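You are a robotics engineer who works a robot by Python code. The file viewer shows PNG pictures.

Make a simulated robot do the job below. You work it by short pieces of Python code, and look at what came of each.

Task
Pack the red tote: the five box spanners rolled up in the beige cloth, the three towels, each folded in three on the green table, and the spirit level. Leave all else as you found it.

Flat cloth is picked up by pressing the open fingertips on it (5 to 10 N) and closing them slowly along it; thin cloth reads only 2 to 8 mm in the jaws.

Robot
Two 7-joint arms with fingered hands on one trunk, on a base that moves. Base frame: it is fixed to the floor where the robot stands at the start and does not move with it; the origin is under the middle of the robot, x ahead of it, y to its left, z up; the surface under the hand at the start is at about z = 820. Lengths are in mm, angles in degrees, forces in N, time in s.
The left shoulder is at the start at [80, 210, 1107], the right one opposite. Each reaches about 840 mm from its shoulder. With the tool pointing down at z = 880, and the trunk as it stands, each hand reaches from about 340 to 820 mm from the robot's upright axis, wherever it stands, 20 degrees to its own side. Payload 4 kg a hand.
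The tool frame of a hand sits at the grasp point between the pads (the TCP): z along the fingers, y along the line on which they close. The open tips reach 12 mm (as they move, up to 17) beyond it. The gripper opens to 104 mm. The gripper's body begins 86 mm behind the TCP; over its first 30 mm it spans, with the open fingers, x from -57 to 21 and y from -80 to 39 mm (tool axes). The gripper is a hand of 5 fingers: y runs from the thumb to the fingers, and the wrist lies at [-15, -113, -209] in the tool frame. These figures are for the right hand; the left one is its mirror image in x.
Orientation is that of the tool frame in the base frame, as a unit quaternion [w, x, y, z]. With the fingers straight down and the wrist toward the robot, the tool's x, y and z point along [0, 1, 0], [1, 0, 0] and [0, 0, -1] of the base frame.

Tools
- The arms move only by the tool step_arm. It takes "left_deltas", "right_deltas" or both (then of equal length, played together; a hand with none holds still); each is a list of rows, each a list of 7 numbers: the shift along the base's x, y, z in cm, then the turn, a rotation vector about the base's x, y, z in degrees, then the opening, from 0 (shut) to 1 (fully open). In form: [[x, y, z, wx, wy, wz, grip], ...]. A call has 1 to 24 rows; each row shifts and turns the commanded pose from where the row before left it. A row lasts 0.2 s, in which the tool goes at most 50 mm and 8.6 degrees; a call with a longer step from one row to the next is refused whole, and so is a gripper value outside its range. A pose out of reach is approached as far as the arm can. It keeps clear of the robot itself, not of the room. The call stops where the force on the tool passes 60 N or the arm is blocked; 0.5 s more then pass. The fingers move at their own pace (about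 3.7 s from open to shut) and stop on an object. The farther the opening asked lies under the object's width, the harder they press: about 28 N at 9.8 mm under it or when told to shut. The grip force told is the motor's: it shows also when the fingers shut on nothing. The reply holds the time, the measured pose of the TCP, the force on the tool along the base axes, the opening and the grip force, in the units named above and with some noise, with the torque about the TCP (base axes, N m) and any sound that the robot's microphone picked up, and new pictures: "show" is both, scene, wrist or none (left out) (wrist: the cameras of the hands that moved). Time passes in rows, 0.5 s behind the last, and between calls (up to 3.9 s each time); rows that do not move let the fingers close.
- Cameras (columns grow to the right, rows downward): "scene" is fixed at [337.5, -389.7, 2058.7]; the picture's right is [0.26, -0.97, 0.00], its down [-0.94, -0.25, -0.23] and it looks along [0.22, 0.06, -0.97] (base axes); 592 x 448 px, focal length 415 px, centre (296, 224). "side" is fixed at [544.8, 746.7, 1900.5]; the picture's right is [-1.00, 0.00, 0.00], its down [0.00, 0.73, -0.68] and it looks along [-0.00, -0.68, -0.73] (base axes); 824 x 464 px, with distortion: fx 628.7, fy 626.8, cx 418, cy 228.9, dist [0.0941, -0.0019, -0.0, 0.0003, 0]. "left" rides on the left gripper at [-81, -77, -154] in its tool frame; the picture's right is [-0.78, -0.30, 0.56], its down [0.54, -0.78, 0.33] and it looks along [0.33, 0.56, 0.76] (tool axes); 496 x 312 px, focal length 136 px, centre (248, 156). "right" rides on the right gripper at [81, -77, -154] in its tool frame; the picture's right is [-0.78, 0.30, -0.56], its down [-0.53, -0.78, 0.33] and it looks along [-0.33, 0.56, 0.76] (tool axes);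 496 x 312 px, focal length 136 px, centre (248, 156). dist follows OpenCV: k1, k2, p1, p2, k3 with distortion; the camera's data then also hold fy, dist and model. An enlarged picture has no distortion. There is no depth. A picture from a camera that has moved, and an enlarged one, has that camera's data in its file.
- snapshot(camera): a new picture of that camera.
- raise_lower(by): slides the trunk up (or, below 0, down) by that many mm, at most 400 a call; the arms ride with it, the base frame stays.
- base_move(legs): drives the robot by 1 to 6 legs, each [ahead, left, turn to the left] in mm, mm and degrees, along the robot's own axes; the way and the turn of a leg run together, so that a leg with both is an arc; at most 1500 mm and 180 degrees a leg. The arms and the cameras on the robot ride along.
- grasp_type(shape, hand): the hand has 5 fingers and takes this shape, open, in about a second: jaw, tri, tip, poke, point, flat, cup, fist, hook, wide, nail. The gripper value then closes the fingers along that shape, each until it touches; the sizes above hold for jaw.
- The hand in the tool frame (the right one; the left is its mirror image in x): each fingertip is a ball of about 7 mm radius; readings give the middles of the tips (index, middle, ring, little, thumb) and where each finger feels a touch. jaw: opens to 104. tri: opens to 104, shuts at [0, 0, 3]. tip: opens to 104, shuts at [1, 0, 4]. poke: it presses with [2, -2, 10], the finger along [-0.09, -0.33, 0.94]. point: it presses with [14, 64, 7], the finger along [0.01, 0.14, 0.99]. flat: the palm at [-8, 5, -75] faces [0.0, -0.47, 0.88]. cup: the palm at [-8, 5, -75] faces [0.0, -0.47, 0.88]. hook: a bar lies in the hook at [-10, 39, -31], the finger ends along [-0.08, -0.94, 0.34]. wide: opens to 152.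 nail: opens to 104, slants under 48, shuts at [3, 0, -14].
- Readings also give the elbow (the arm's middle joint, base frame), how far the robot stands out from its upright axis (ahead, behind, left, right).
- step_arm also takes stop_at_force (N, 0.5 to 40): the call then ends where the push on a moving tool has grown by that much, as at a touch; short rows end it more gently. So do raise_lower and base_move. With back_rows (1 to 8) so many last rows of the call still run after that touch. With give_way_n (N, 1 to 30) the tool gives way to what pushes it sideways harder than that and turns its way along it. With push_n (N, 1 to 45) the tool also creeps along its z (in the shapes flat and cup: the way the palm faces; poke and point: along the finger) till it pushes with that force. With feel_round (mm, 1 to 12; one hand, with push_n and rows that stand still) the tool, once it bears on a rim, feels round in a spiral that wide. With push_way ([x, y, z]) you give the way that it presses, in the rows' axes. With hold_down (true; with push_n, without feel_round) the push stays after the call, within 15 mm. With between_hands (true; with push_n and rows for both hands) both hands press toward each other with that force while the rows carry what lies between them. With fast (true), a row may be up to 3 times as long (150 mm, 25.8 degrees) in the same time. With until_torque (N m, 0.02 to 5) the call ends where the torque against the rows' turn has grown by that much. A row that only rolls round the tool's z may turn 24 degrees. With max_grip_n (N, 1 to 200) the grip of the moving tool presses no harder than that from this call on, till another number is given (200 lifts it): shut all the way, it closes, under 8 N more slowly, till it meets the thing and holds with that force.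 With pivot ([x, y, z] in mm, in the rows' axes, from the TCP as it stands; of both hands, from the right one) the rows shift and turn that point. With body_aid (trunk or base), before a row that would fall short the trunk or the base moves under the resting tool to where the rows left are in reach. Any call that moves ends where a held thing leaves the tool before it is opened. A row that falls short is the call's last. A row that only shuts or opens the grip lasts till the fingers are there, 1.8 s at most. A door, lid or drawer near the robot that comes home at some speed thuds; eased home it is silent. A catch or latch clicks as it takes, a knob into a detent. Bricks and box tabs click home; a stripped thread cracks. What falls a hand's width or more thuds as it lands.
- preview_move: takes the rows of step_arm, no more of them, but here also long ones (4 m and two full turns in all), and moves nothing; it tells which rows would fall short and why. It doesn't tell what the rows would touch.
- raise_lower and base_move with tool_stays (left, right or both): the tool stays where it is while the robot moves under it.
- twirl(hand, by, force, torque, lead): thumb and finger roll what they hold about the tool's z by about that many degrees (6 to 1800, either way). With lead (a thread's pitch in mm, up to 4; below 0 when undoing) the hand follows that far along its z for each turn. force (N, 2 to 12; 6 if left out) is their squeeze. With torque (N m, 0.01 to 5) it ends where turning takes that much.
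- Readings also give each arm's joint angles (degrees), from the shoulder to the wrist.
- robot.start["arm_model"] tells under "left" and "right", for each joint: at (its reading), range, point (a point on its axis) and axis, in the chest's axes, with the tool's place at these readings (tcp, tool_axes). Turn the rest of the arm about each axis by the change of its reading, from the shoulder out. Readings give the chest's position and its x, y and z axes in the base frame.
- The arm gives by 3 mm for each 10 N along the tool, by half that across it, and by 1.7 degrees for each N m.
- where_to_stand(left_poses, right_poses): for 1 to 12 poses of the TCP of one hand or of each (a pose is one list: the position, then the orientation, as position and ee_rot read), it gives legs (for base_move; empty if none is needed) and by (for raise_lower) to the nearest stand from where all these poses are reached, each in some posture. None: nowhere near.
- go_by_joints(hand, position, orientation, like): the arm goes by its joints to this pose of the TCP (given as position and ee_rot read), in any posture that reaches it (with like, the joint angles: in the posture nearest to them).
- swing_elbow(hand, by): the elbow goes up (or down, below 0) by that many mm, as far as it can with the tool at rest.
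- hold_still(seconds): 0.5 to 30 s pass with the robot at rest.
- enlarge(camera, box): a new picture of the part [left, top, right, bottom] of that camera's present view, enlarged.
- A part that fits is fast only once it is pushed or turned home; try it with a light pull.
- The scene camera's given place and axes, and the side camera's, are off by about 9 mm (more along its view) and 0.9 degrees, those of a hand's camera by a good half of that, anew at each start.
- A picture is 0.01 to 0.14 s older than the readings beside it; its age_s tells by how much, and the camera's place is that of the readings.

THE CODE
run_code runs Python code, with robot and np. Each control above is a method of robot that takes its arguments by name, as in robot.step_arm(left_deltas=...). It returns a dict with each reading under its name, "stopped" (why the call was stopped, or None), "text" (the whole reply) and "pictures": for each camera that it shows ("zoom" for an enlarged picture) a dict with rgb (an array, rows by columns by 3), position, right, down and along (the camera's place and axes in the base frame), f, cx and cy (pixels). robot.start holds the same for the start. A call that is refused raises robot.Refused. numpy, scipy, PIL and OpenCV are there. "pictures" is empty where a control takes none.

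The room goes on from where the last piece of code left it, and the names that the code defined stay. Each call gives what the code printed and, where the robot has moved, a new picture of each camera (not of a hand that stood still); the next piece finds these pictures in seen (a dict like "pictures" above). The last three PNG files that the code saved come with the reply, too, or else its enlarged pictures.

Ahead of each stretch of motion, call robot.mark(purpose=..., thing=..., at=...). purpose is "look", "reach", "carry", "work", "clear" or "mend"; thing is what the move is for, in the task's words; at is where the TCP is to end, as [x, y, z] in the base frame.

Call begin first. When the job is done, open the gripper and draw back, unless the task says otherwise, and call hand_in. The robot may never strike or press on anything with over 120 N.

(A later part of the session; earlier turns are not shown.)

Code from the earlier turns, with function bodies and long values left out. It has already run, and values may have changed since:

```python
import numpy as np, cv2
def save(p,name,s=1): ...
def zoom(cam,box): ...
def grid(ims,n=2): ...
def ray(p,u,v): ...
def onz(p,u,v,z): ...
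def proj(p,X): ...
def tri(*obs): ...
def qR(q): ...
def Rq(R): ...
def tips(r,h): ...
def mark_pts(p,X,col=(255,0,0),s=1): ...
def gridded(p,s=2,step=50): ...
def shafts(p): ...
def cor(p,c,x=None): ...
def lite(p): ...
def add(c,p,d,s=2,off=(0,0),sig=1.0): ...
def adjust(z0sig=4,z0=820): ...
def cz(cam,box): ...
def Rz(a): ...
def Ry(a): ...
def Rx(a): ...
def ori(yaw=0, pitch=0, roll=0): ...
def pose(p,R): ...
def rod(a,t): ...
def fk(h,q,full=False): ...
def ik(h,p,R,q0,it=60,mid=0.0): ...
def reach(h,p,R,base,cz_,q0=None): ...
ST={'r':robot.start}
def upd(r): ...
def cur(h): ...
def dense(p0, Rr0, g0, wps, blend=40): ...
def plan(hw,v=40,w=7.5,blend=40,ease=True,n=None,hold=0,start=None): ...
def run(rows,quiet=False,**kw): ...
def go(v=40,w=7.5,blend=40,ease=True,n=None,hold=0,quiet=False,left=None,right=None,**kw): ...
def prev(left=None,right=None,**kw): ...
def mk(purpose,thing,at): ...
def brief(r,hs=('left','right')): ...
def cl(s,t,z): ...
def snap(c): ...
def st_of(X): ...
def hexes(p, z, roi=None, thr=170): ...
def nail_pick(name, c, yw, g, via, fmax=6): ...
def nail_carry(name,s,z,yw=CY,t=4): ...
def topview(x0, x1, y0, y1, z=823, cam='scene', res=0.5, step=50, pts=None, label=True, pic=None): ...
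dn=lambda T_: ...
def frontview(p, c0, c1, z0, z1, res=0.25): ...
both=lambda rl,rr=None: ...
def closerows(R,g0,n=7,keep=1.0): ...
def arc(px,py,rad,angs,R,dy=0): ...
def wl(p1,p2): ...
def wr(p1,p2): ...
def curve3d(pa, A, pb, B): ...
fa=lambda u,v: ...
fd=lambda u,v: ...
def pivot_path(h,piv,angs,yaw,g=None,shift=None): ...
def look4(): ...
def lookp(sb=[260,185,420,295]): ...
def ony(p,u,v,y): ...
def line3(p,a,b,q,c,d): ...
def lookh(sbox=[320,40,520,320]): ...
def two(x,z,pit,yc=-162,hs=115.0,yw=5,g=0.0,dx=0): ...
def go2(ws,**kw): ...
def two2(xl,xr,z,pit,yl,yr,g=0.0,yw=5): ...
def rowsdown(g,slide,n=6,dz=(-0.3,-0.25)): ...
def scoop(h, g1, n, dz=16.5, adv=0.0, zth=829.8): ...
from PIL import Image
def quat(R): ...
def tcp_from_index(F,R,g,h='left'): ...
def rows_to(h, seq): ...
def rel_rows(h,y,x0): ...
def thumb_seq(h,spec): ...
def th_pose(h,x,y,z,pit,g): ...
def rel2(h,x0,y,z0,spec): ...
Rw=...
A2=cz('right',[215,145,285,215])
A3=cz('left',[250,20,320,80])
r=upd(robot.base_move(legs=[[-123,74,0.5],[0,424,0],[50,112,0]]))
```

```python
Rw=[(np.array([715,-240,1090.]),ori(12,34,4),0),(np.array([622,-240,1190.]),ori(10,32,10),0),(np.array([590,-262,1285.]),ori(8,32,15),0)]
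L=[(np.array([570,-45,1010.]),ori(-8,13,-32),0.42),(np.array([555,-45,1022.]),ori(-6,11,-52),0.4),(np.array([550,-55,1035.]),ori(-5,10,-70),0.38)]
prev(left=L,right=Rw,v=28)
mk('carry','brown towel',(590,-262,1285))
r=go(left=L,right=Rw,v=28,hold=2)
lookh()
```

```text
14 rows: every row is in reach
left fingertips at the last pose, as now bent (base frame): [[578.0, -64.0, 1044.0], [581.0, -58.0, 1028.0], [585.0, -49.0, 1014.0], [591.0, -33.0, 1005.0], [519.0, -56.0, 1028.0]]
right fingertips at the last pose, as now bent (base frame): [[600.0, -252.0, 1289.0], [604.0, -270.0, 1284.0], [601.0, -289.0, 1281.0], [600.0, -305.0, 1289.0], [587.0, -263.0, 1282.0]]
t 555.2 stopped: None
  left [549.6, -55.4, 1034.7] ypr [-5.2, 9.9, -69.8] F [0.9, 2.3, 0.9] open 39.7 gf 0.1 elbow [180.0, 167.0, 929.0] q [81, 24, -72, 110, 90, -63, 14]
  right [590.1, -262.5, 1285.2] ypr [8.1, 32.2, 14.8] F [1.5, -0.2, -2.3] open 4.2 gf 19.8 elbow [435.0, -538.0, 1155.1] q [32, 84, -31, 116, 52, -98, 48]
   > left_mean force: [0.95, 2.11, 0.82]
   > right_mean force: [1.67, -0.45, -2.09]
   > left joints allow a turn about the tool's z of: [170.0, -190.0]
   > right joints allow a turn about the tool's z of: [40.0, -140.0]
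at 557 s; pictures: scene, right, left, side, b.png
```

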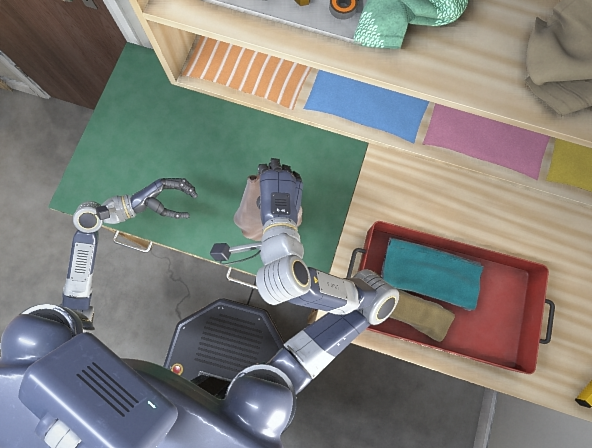

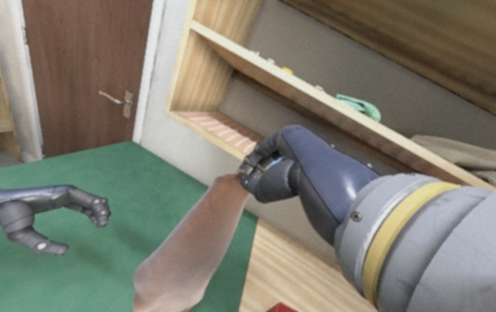

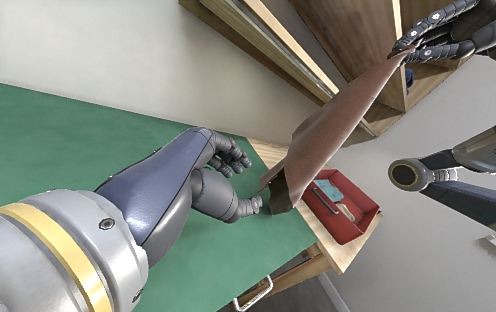

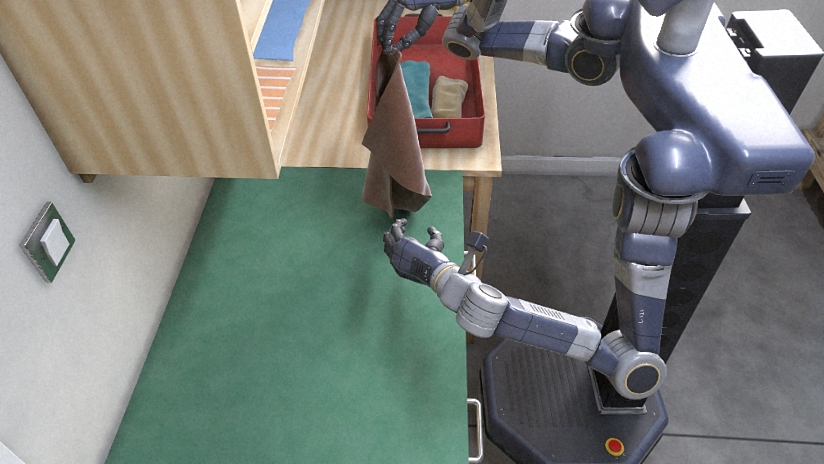

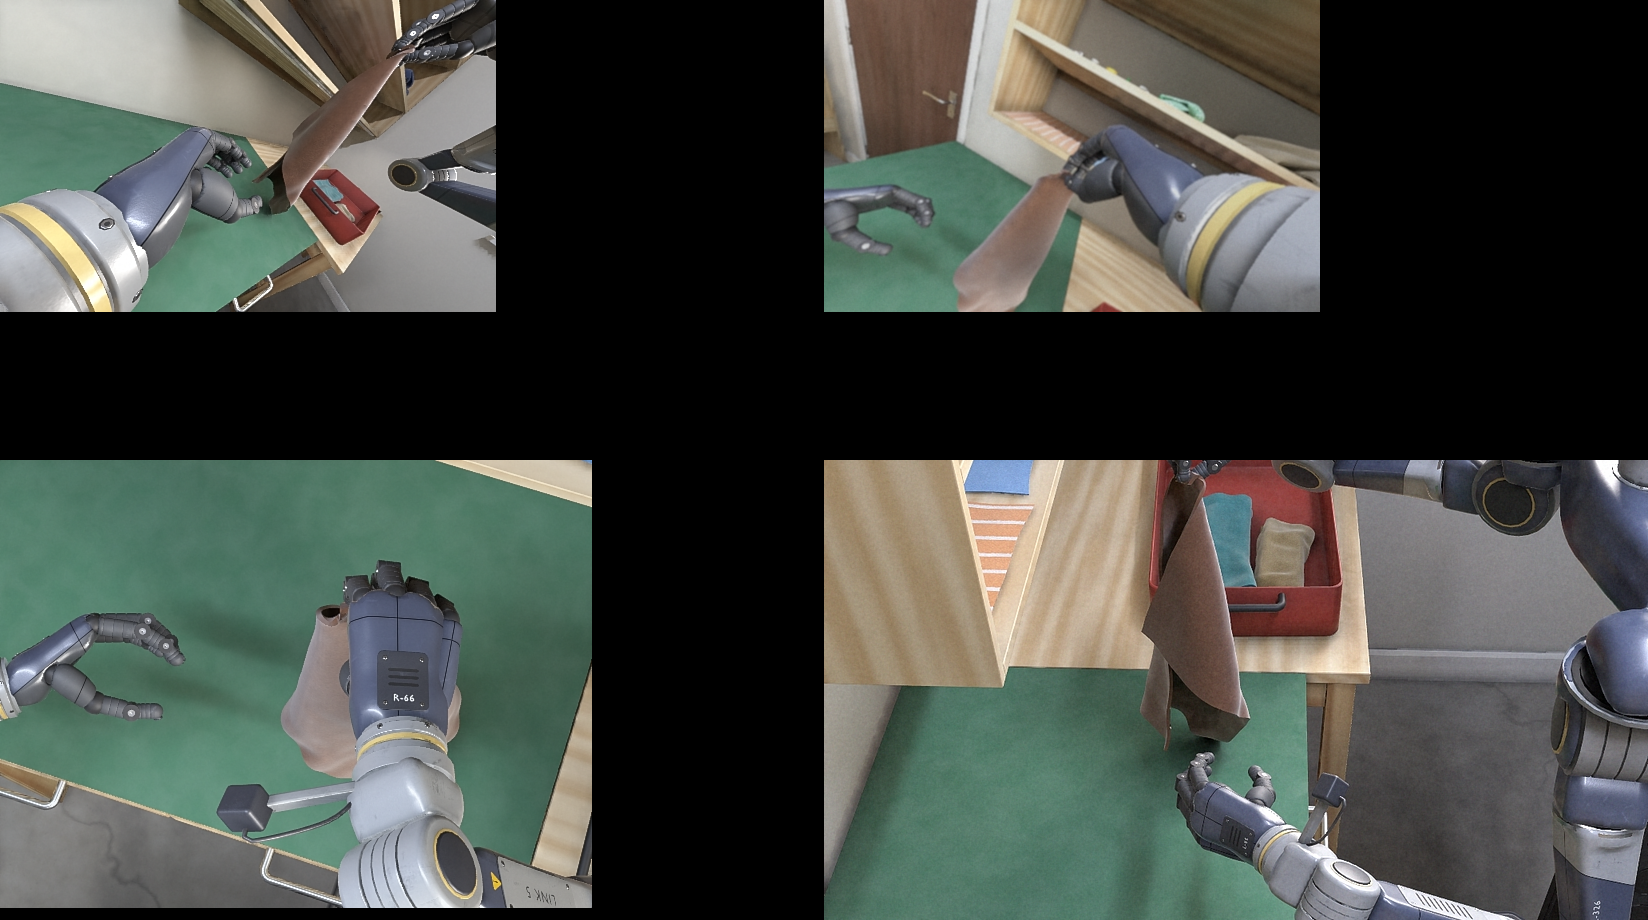

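```python
A1=cz('side',[345,35,445,225]); A2=cz('left',[240,40,420,220]); A3=cz('scene',[220,150,320,250])
Image.fromarray(gridded(A1,2)[:,450:1200]).save('a.png'); Image.fromarray(gridded(A2,2)).save('b.png'); Image.fromarray(gridded(A3,2)).save('c.png')
```

```text
at 561 s; pictures: a.png, b.png, c.png
```

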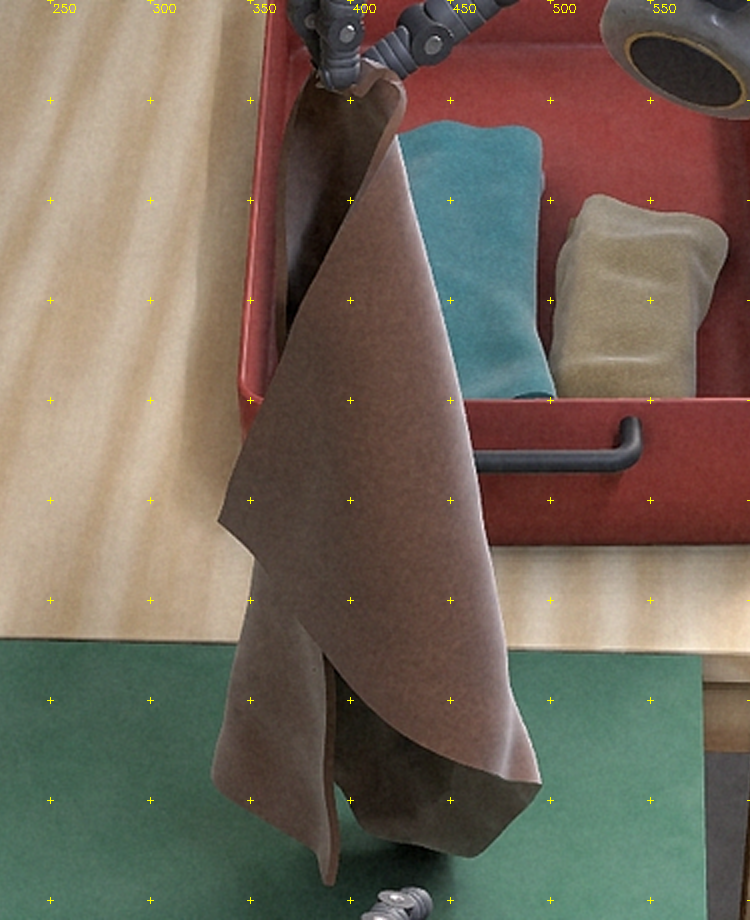

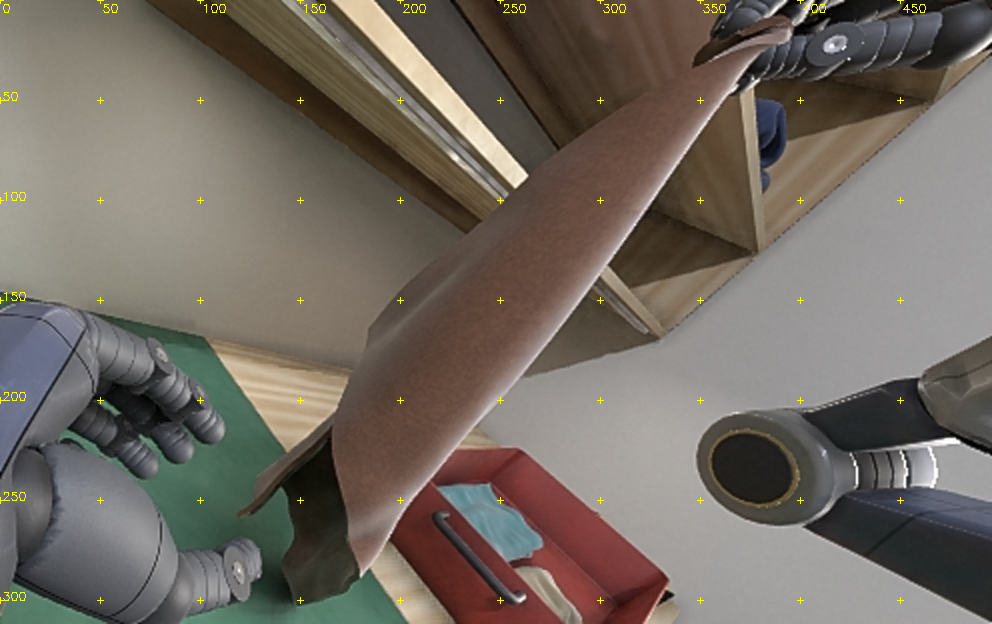

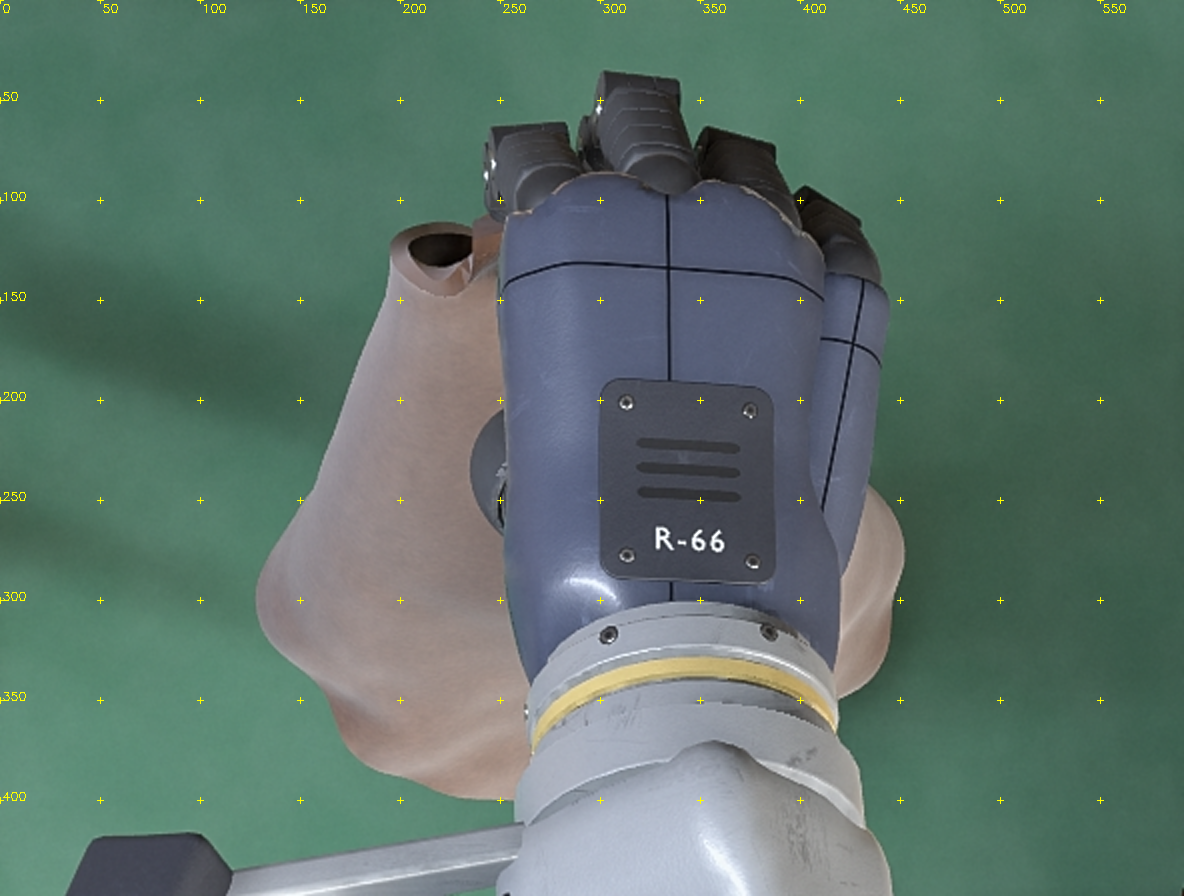

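```python
K2,e=tri((A1,334,261),(A2,185,166)); print(K2,e)
print('short',[x[0] for x in curve3d(A1,[(345,230),(360,192),(380,145),(400,110)],A2,[(185,166),(200,145),(235,115),(270,87),(310,57),(350,32),(380,15)])])
print('long',[x[0] for x in curve3d(A1,[(350,278),(370,305),(390,330),(420,362),(450,380),(494,392)],A2,[(185,166),(176,188),(168,210),(166,230),(172,255),(176,275),(181,287)])])
print('B',tri((A1,389,441),(A2,119,258)),'D',tri((A1,460,428),(A2,149,303)))
base=(105.1,-169.2,0.8); qr=ST['r']['right_joint angles']; ql=ST['r']['left_joint angles']
for yaw in (60,80,100):
  for pit in (15,32,45):
    print(yaw,pit,reach('right',np.array([590,-255,1300.]),ori(yaw,pit,10),base,1204,qr))
```

```text
[ 659.8 -260.7 1070.8] [0.8, 0.8]
short [array([ 647.3, -241.3, 1118.6]), array([ 632.7, -234.8, 1161.5]), array([ 614.7, -229.6, 1209.6]), array([ 597.9, -224.4, 1244.8])]
long [array([ 646.3, -244.5, 1065.3]), array([ 629.4, -226.3, 1051.3]), array([ 612.5, -208.2, 1039.7]), array([ 587.7, -193.1, 1017.2]), array([ 561.6, -116.4, 1070.7]), array([ 525.1, -200.6,  974.4])]
B (array([ 618.5, -207.1,  906.1]), [0.2, 0.2]) D (array([ 555.2, -278.6,  849. ]), [0.2, 0.2])
60 15 {'q': array([ 36.,  99., -40.,  75., 108., -91.,  -5.]), 'e': np.float64(0.0), 'er': np.float64(0.0), 'marg': 24, 'j': 6, 'elbow': array([ 426., -562., 1234.])}
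60 32 {'q': array([ 39.,  85., -33.,  87., 105., -81.,  -8.]), 'e': np.float64(0.0), 'er': np.float64(0.0), 'marg': 34, 'j': 6, 'elbow': array([ 415., -573., 1161.])}
60 45 {'q': array([ 38.,  73., -27.,  94., 102., -74., -12.]), 'e': np.float64(0.0), 'er': np.float64(0.0), 'marg': 41, 'j': 6, 'elbow': array([ 407., -558., 1099.])}
80 15 {'q': array([  29.,  100.,  -41.,   60.,  117., -101.,  -26.]), 'e': np.float64(0.0), 'er': np.float64(0.0), 'marg': 14, 'j': 6, 'elbow': array([ 444., -533., 1243.])}
80 32 {'q': array([ 32.,  87., -32.,  69., 117., -93., -27.]), 'e': np.float64(0.0), 'er': np.float64(0.0), 'marg': 22, 'j': 6, 'elbow': array([ 440., -541., 1173.])}
80 45 {'q': array([ 30.,  76., -24.,  74., 116., -89., -29.]), 'e': np.float64(0.0), 'er': np.float64(0.0), 'marg': 26, 'j': 6, 'elbow': array([ 436., -527., 1116.])}
100 15 {'q': array([  21.,  105.,  -47.,   41.,  126., -113.,  -45.]), 'e': np.float64(3.2), 'er': np.float64(0.8), 'marg': 2, 'j': 6, 'elbow': array([ 459., -494., 1270.])}
100 32 {'q': array([  22.,   93.,  -33.,   47.,  125., -109.,  -43.]), 'e': np.float64(0.0), 'er': np.float64(0.0), 'marg': 6, 'j': 6, 'elbow': array([ 464., -500., 1206.])}
100 45 {'q': array([  22.,   84.,  -24.,   52.,  126., -106.,  -43.]), 'e': np.float64(0.0), 'er': np.float64(0.0), 'marg': 9, 'j': 6, 'elbow': array([ 463., -492., 1156.])}
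at 561 s; pictures: none, as the robot has not moved
```

```python
for P in ([545,-285,1290],[520,-280,1290],[520,-250,1290]):
  for yaw,pit in ((88,45),(100,45)):
    print(P,yaw,pit,reach('right',np.array(P,float),ori(yaw,pit,10),base,1204,qr))
for th in (-35,-50,-65):
    print(th,reach('left',np.array([520,-205,1085.]),ori(th,0,-70),base,1204,ql))
```

```text
[545, -285, 1290] 88 45 {'q': array([ 35.,  74., -24.,  77., 125., -95., -30.]), 'e': np.float64(0.0), 'er': np.float64(0.0), 'marg': 20, 'j': 6, 'elbow': array([ 421., -544., 1106.])}
[545, -285, 1290] 100 45 {'q': array([  29.,   78.,  -25.,   65.,  131., -104.,  -37.]), 'e': np.float64(0.0), 'er': np.float64(0.0), 'marg': 11, 'j': 6, 'elbow': array([ 440., -525., 1126.])}
[520, -280, 1290] 88 45 {'q': array([ 36.,  72., -24.,  83., 125., -94., -27.]), 'e': np.float64(0.0), 'er': np.float64(0.0), 'marg': 21, 'j': 6, 'elbow': array([ 414., -547., 1096.])}
[520, -280, 1290] 100 45 {'q': array([  31.,   76.,  -24.,   73.,  131., -102.,  -33.]), 'e': np.float64(0.0), 'er': np.float64(0.0), 'marg': 13, 'j': 6, 'elbow': array([ 433., -529., 1113.])}
[520, -250, 1290] 88 45 {'q': array([ 32.,  72., -24.,  85., 122., -91., -25.]), 'e': np.float64(0.0), 'er': np.float64(0.0), 'marg': 24, 'j': 6, 'elbow': array([ 423., -532., 1094.])}
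[520, -250, 1290] 100 45 {'q': array([ 27.,  75., -24.,  74., 129., -99., -32.]), 'e': np.float64(0.0), 'er': np.float64(0.0), 'marg': 16, 'j': 6, 'elbow': array([ 441., -513., 1110.])}
-35 {'q': array([ 35.,  44., -55.,  98.,  97., -69.,  29.]), 'e': np.float64(0.0), 'er': np.float64(0.0), 'marg': 46, 'j': 6, 'elbow': array([336., 172., 981.])}
-50 {'q': array([ 26.,  51., -50.,  83., 109., -80.,  16.]), 'e': np.float64(0.0), 'er': np.float64(0.0), 'marg': 35, 'j': 6, 'elbow': array([ 376.,  156., 1005.])}
-65 {'q': array([ 17.,  59., -50.,  67., 117., -92.,   5.]), 'e': np.float64(0.0), 'er': np.float64(0.0), 'marg': 23, 'j': 6, 'elbow': array([ 416.,  133., 1038.])}
at 561 s; pictures: none, as the robot has not moved
```

```python
Rw=[(np.array([570,-264,1290.]),ori(50,40,12),0),(np.array([548,-265,1290.]),ori(92,48,10),0)]
prev(right=Rw,w=6.5)
mk('work','brown towel',(548,-265,1290))
r=go(right=Rw,w=6.5,hold=2)
lookh([330,30,500,300])
```

```text
14 rows: every row is in reach
right fingertips at the last pose, as now bent (base frame): [[538.0, -255.0, 1296.0], [557.0, -252.0, 1293.0], [575.0, -258.0, 1289.0], [591.0, -263.0, 1297.0], [547.0, -267.0, 1286.0]]
t 564.7 stopped: None
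  right [547.9, -265.6, 1290.3] ypr [91.7, 47.7, 10.3] F [0.5, -1.7, -2.3] open 3.7 gf 20.0 elbow [445.0, -481.0, 1090.0] q [23, 71, -10, 74, 116, -103, -28]
   > left_mean force: [0.64, 2.51, 1.21]
   > right_mean force: [0.84, -1.64, -2.18]
   > right joints allow a turn about the tool's z of: [130.0, -40.0]
at 567 s; pictures: scene, right, side, b.png
```

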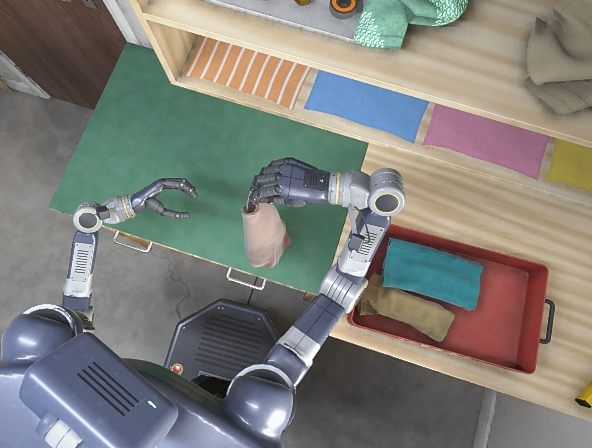

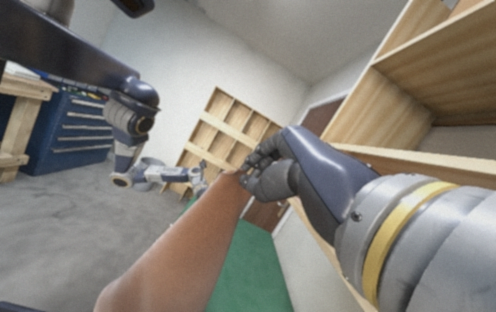

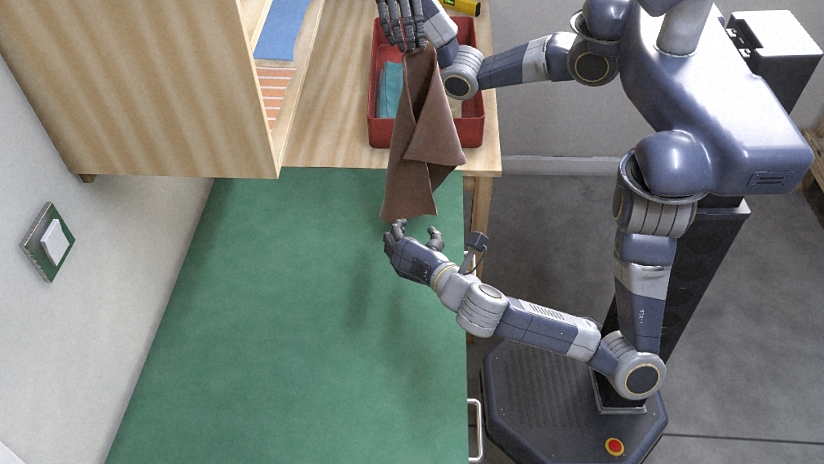

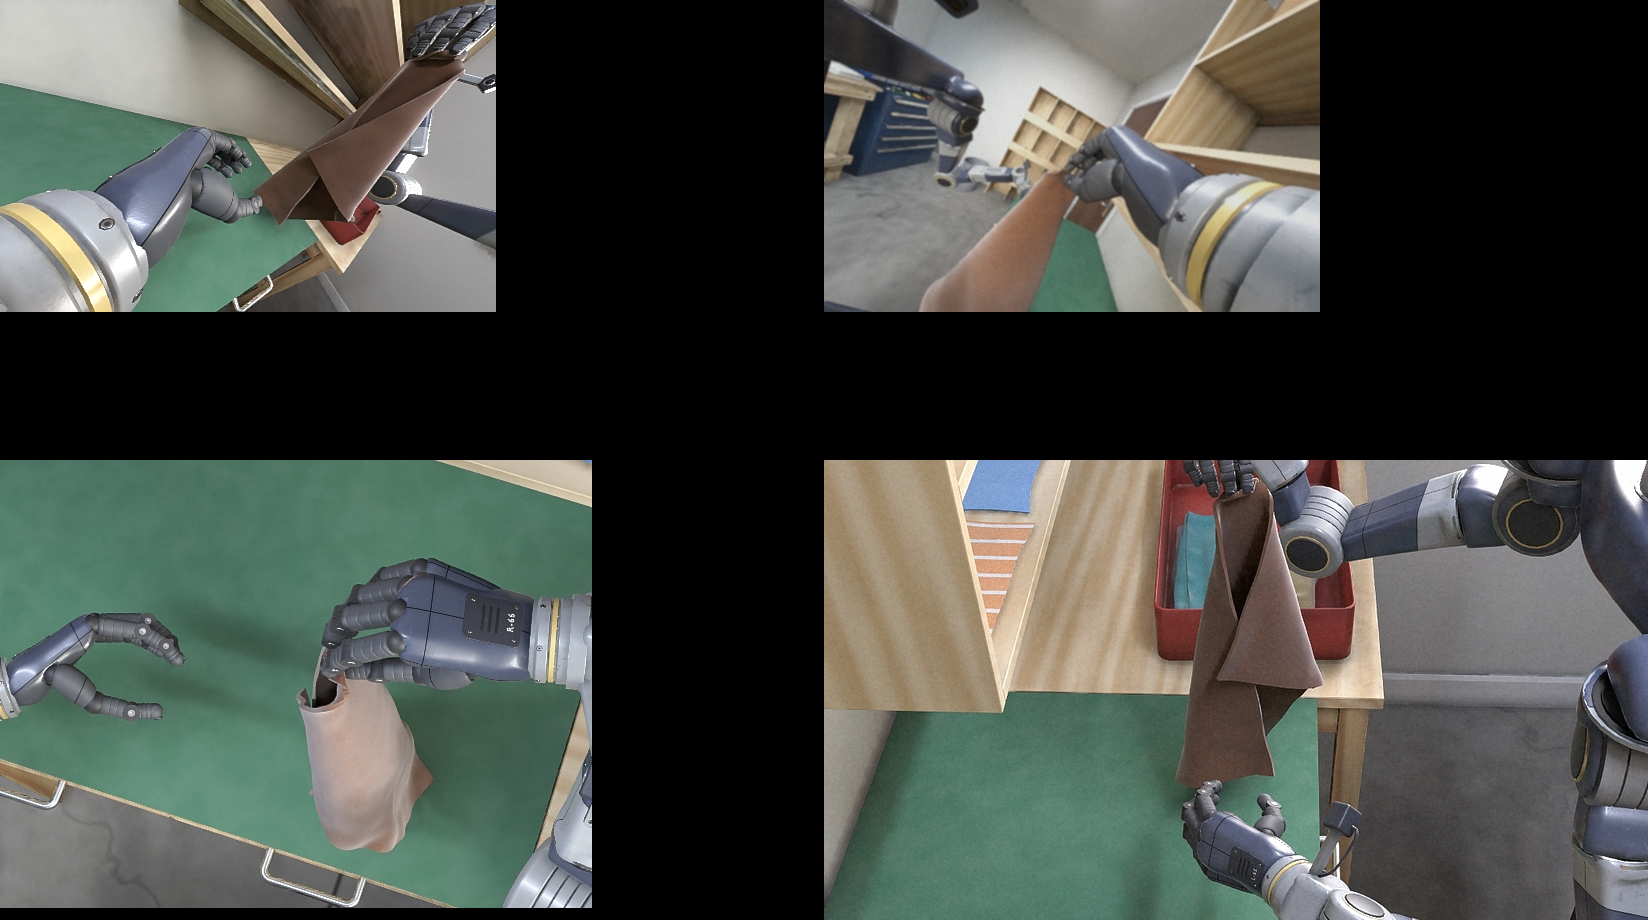

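```python
A1=cz('side',[370,60,480,230]); A2=cz('left',[250,80,420,230]); A3=cz('scene',[225,190,305,275])
Image.fromarray(gridded(A1,2)[:,450:1200]).save('a.png'); Image.fromarray(gridded(A2,2)).save('b.png'); Image.fromarray(gridded(A3,2)).save('c.png')
```

```text
at 567 s; pictures: a.png, b.png, c.png
```

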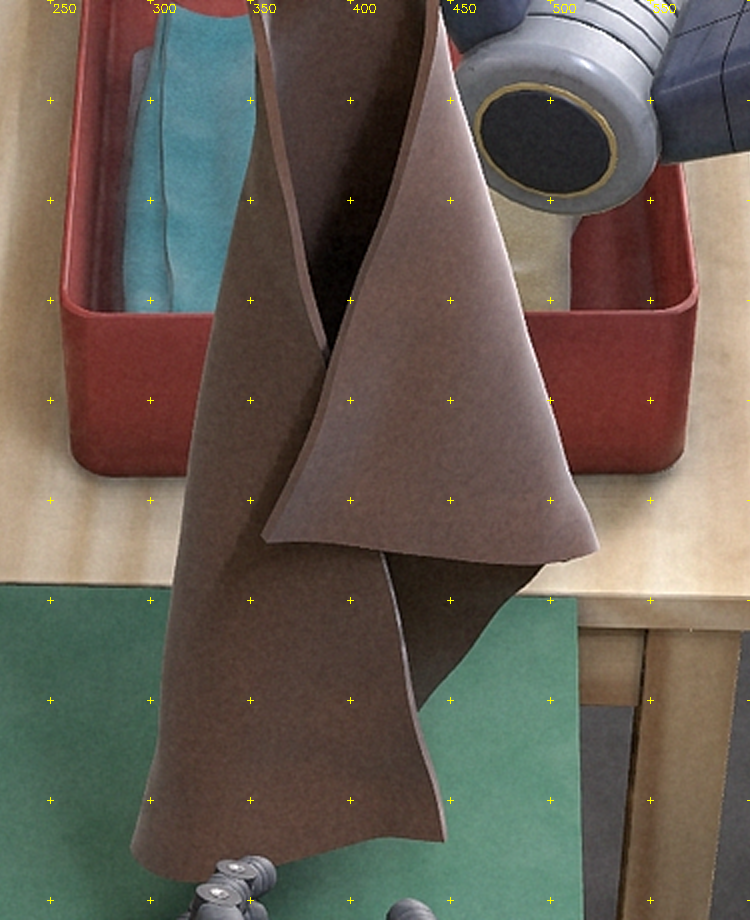

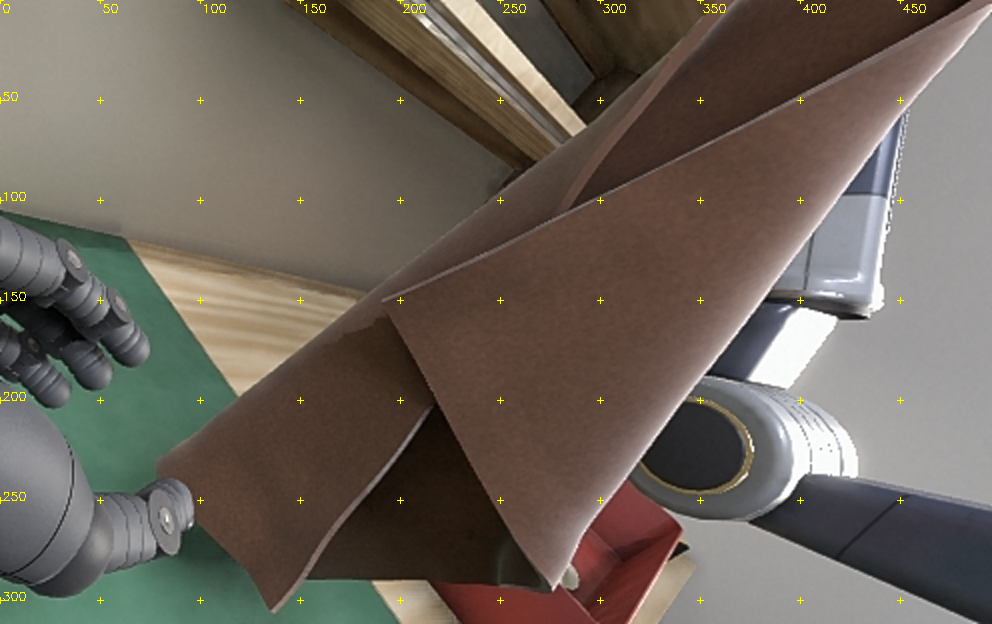

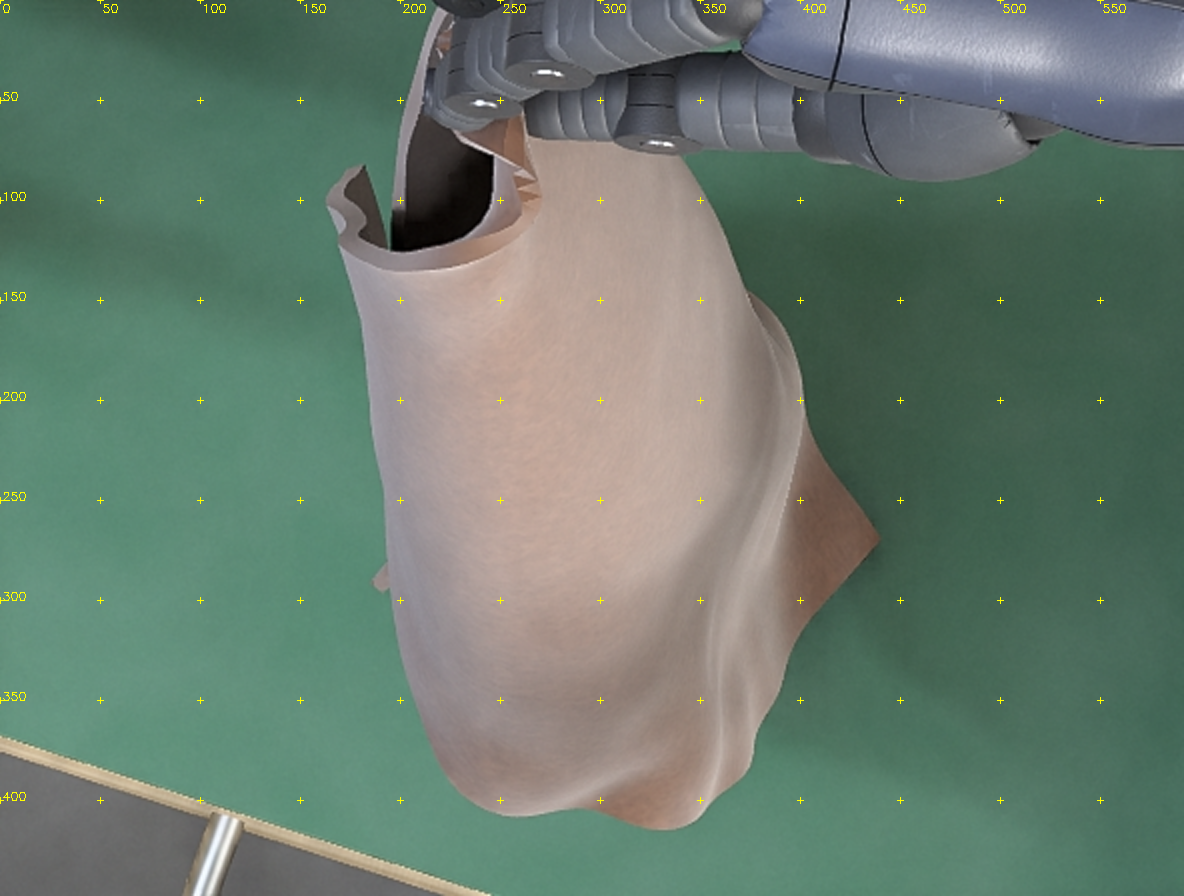

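```python
K2,e=tri((A1,358,269),(A2,191,150),(A3,180,84)); print(K2,e)
print('short',[x for x in curve3d(A1,[(366,250),(378,225),(388,195),(400,155),(420,100)],A2,[(191,150),(230,131),(280,106),(340,78),(400,49),(450,24),(495,2)])])
print('long',[x for x in curve3d(A1,[(380,271),(400,274),(420,277),(450,280),(490,282),(523,274)],A2,[(191,150),(205,175),(218,202),(240,238),(262,272),(277,294)])])
print('Q hem',[x for x in curve3d(A1,[(362,60),(372,110),(386,170),(417,280),(424,310),(432,355),(446,420)],A2,[(350,15),(315,55),(283,100),(248,152),(215,205),(190,238),(165,265),(150,287),(136,305)])])
print('far edge',[x for x in curve3d(A1,[(340,115),(325,185),(315,260),(307,340),(291,425)],A2,[(335,28),(280,75),(230,112),(180,152),(120,200),(78,235)])])
```

```text
[ 573.6 -198.1 1080.2] [0.6, 0.9, 0.4]
short [(array([ 567.1, -198.3, 1098.4]), [0.1, 0.1]), (array([ 558.5, -200.2, 1119.9]), [0.2, 0.2]), (array([ 551.1, -205.5, 1142.8]), [0.1, 0.1]), (array([ 542.7, -216.3, 1169.4]), [0.1, 0.1]), (array([ 529.3, -227.1, 1207.7]), [0.1, 0.1])]
long [(array([ 557.2, -206. , 1071.7]), [0.0, 0.0]), (array([ 542.5, -210.7, 1064.5]), [0.0, 0.0]), (array([ 527.6, -216. , 1056.9]), [0.0, 0.0]), (array([ 505.1, -221.7, 1048.8]), [0.2, 0.2]), (array([ 474. , -233.1, 1036.8]), [0.1, 0.1]), (array([ 446.8, -260.2, 1020.9]), [0.1, 0.1])]
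Q hem [(array([ 569.5, -241.3, 1229.8]), [0.8, 0.8]), (array([ 561.9, -220.4, 1204.3]), [0.1, 0.1]), (array([ 552.5, -212.4, 1159.3]), [0.1, 0.1]), (array([ 529.7, -221.8, 1048.8]), [0.0, 0.0]), (array([ 524.1, -218.1, 1021.7]), [0.0, 0.0]), (array([ 517.5, -206.1,  986. ]), [0.1, 0.1]), (array([ 505.3, -203.5,  916.2]), [0.1, 0.1])]
far edge [(array([ 585.5, -260.8, 1170.6]), [0.1, 0.1]), (array([ 597.6, -257.6, 1110.4]), [0.2, 0.2]), (array([ 607. , -250.7, 1043.7]), [0.3, 0.3]), (array([ 615.5, -238.9,  970.8]), [0.2, 0.2]), (array([ 632.9, -241.7,  869.7]), [0.3, 0.3])]
at 567 s; pictures: none, as the robot has not moved
```

```python
Rk=ori(-45,0,-66); g=0.3
Fs=[((640,-165,1118),ori(-36,3,-67)),((608,-200,1110),Rk),((582,-211,1104),Rk),((553,-214,1097),Rk)]
L=[(tcp_from_index(F,R,g),R,g) for F,R in Fs]
for P,R,_ in L: print(P.round(),(P+R@[0,-23,3]).round())
prev(left=L,v=20,blend=20)
mk('reach','brown towel',L[-1][0])
r=go(left=L,v=20,blend=20,hold=1); print(tips(r,'left').round())
A1=cz('side',[360,100,460,220]); A2=cz('left',[200,110,330,240]); A3=cz('scene',[215,175,295,255])
Image.fromarray(grid([A3['rgb'],A2['rgb'],A1['rgb']])).save('a.png')
```

```text
[ 625. -147. 1113.] [ 605. -136. 1110.]
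[ 596. -179. 1106.] [ 578. -165. 1105.]
[ 570. -190. 1100.] [ 552. -176. 1099.]
[ 541. -193. 1093.] [ 523. -179. 1092.]
14 rows: every row is in reach
left fingertips at the last pose, as now bent (base frame): [[556.0, -217.0, 1097.0], [561.0, -212.0, 1081.0], [568.0, -205.0, 1067.0], [582.0, -194.0, 1059.0], [520.0, -176.0, 1092.0]]
t 570.6 stopped: None
  left [541.3, -194.1, 1093.3] ypr [-45.1, 0.0, -66.3] F [3.8, 2.3, -0.8] open 32.3 gf 0.1 elbow [384.0, 200.0, 1044.0] q [32, 60, -61, 84, 114, -71, 17]
   > left joints allow a turn about the tool's z of: [90.0, -130.0]
[[ 553. -215. 1097.]
 [ 559. -210. 1082.]
 [ 565. -202. 1067.]
 [ 578. -191. 1059.]
 [ 523. -180. 1092.]]
at 572 s; pictures: scene, left, side, a.png
```

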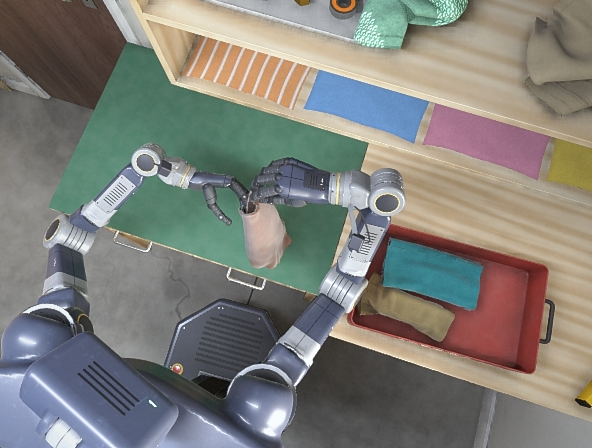

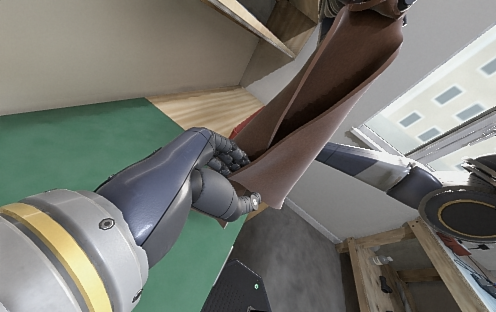

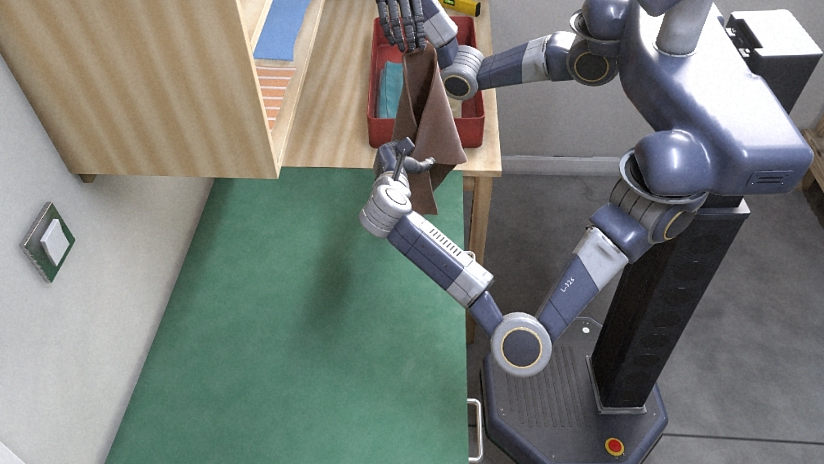

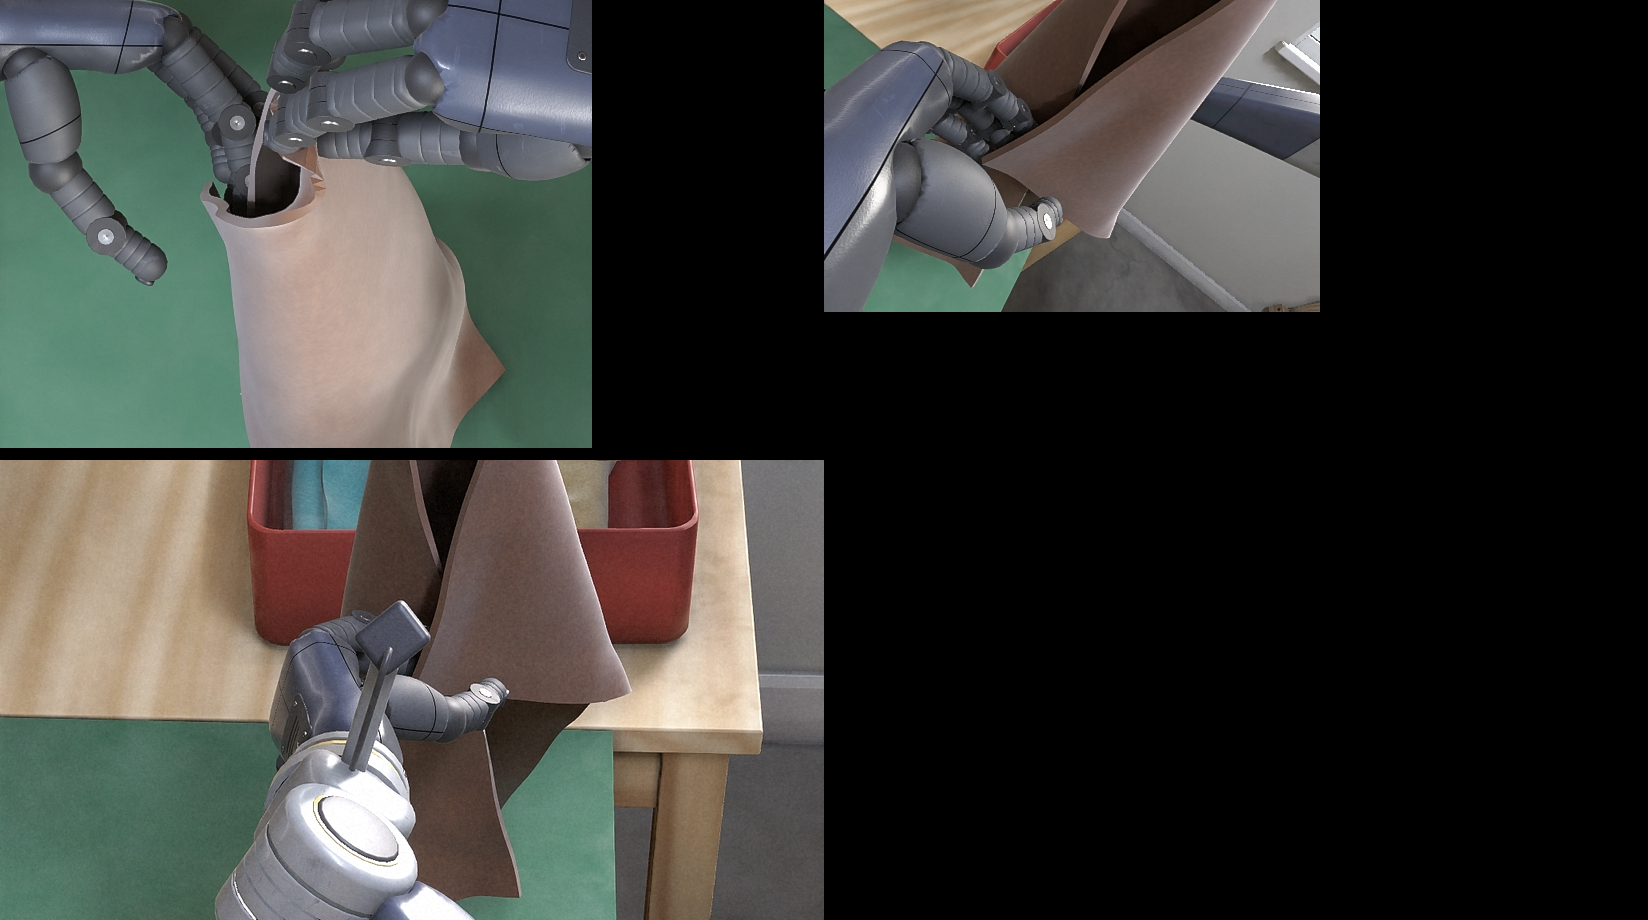

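```python
seq=[(tcp_from_index((553-3*t,-214+4*t,1097),Rk,max(g,0.03)),Rk,g) for t,g in ((.2,.24),(.4,.18),(.6,.12),(.8,.06),(1,0),(1,0),(1,0))]
mk('reach','brown towel',seq[-1][0])
r=run({'left_deltas':rows_to('left',seq)},max_grip_n=20); print(r['left_fingertips'])
A1=cz('side',[360,100,460,220]); A2=cz('left',[200,110,330,240]); A3=cz('scene',[215,175,295,255])
Image.fromarray(grid([A3['rgb'],A2['rgb'],A1['rgb']])).save('a.png')
```

```text
t 574.2 stopped: None
  left [548.2, -199.0, 1093.0] ypr [-44.6, 0.2, -66.0] F [3.0, 1.6, -1.2] open 0.0 gf 20.0 elbow [388.0, 196.0, 1046.0] q [31, 60, -60, 83, 113, -70, 17]
   > left_mean force: [2.95, 1.54, -1.21]
   > right_mean force: [1.05, -0.9, -1.38]
   > left joints allow a turn about the tool's z of: [90.0, -120.0]
[[-5.9, 3.9, 5.0], [9.0, 4.0, 5.9], [27.6, -0.3, 0.0], [42.8, 0.6, -12.1], [-1.3, -10.2, 3.9]]
at 575 s; pictures: scene, left, side, a.png
```

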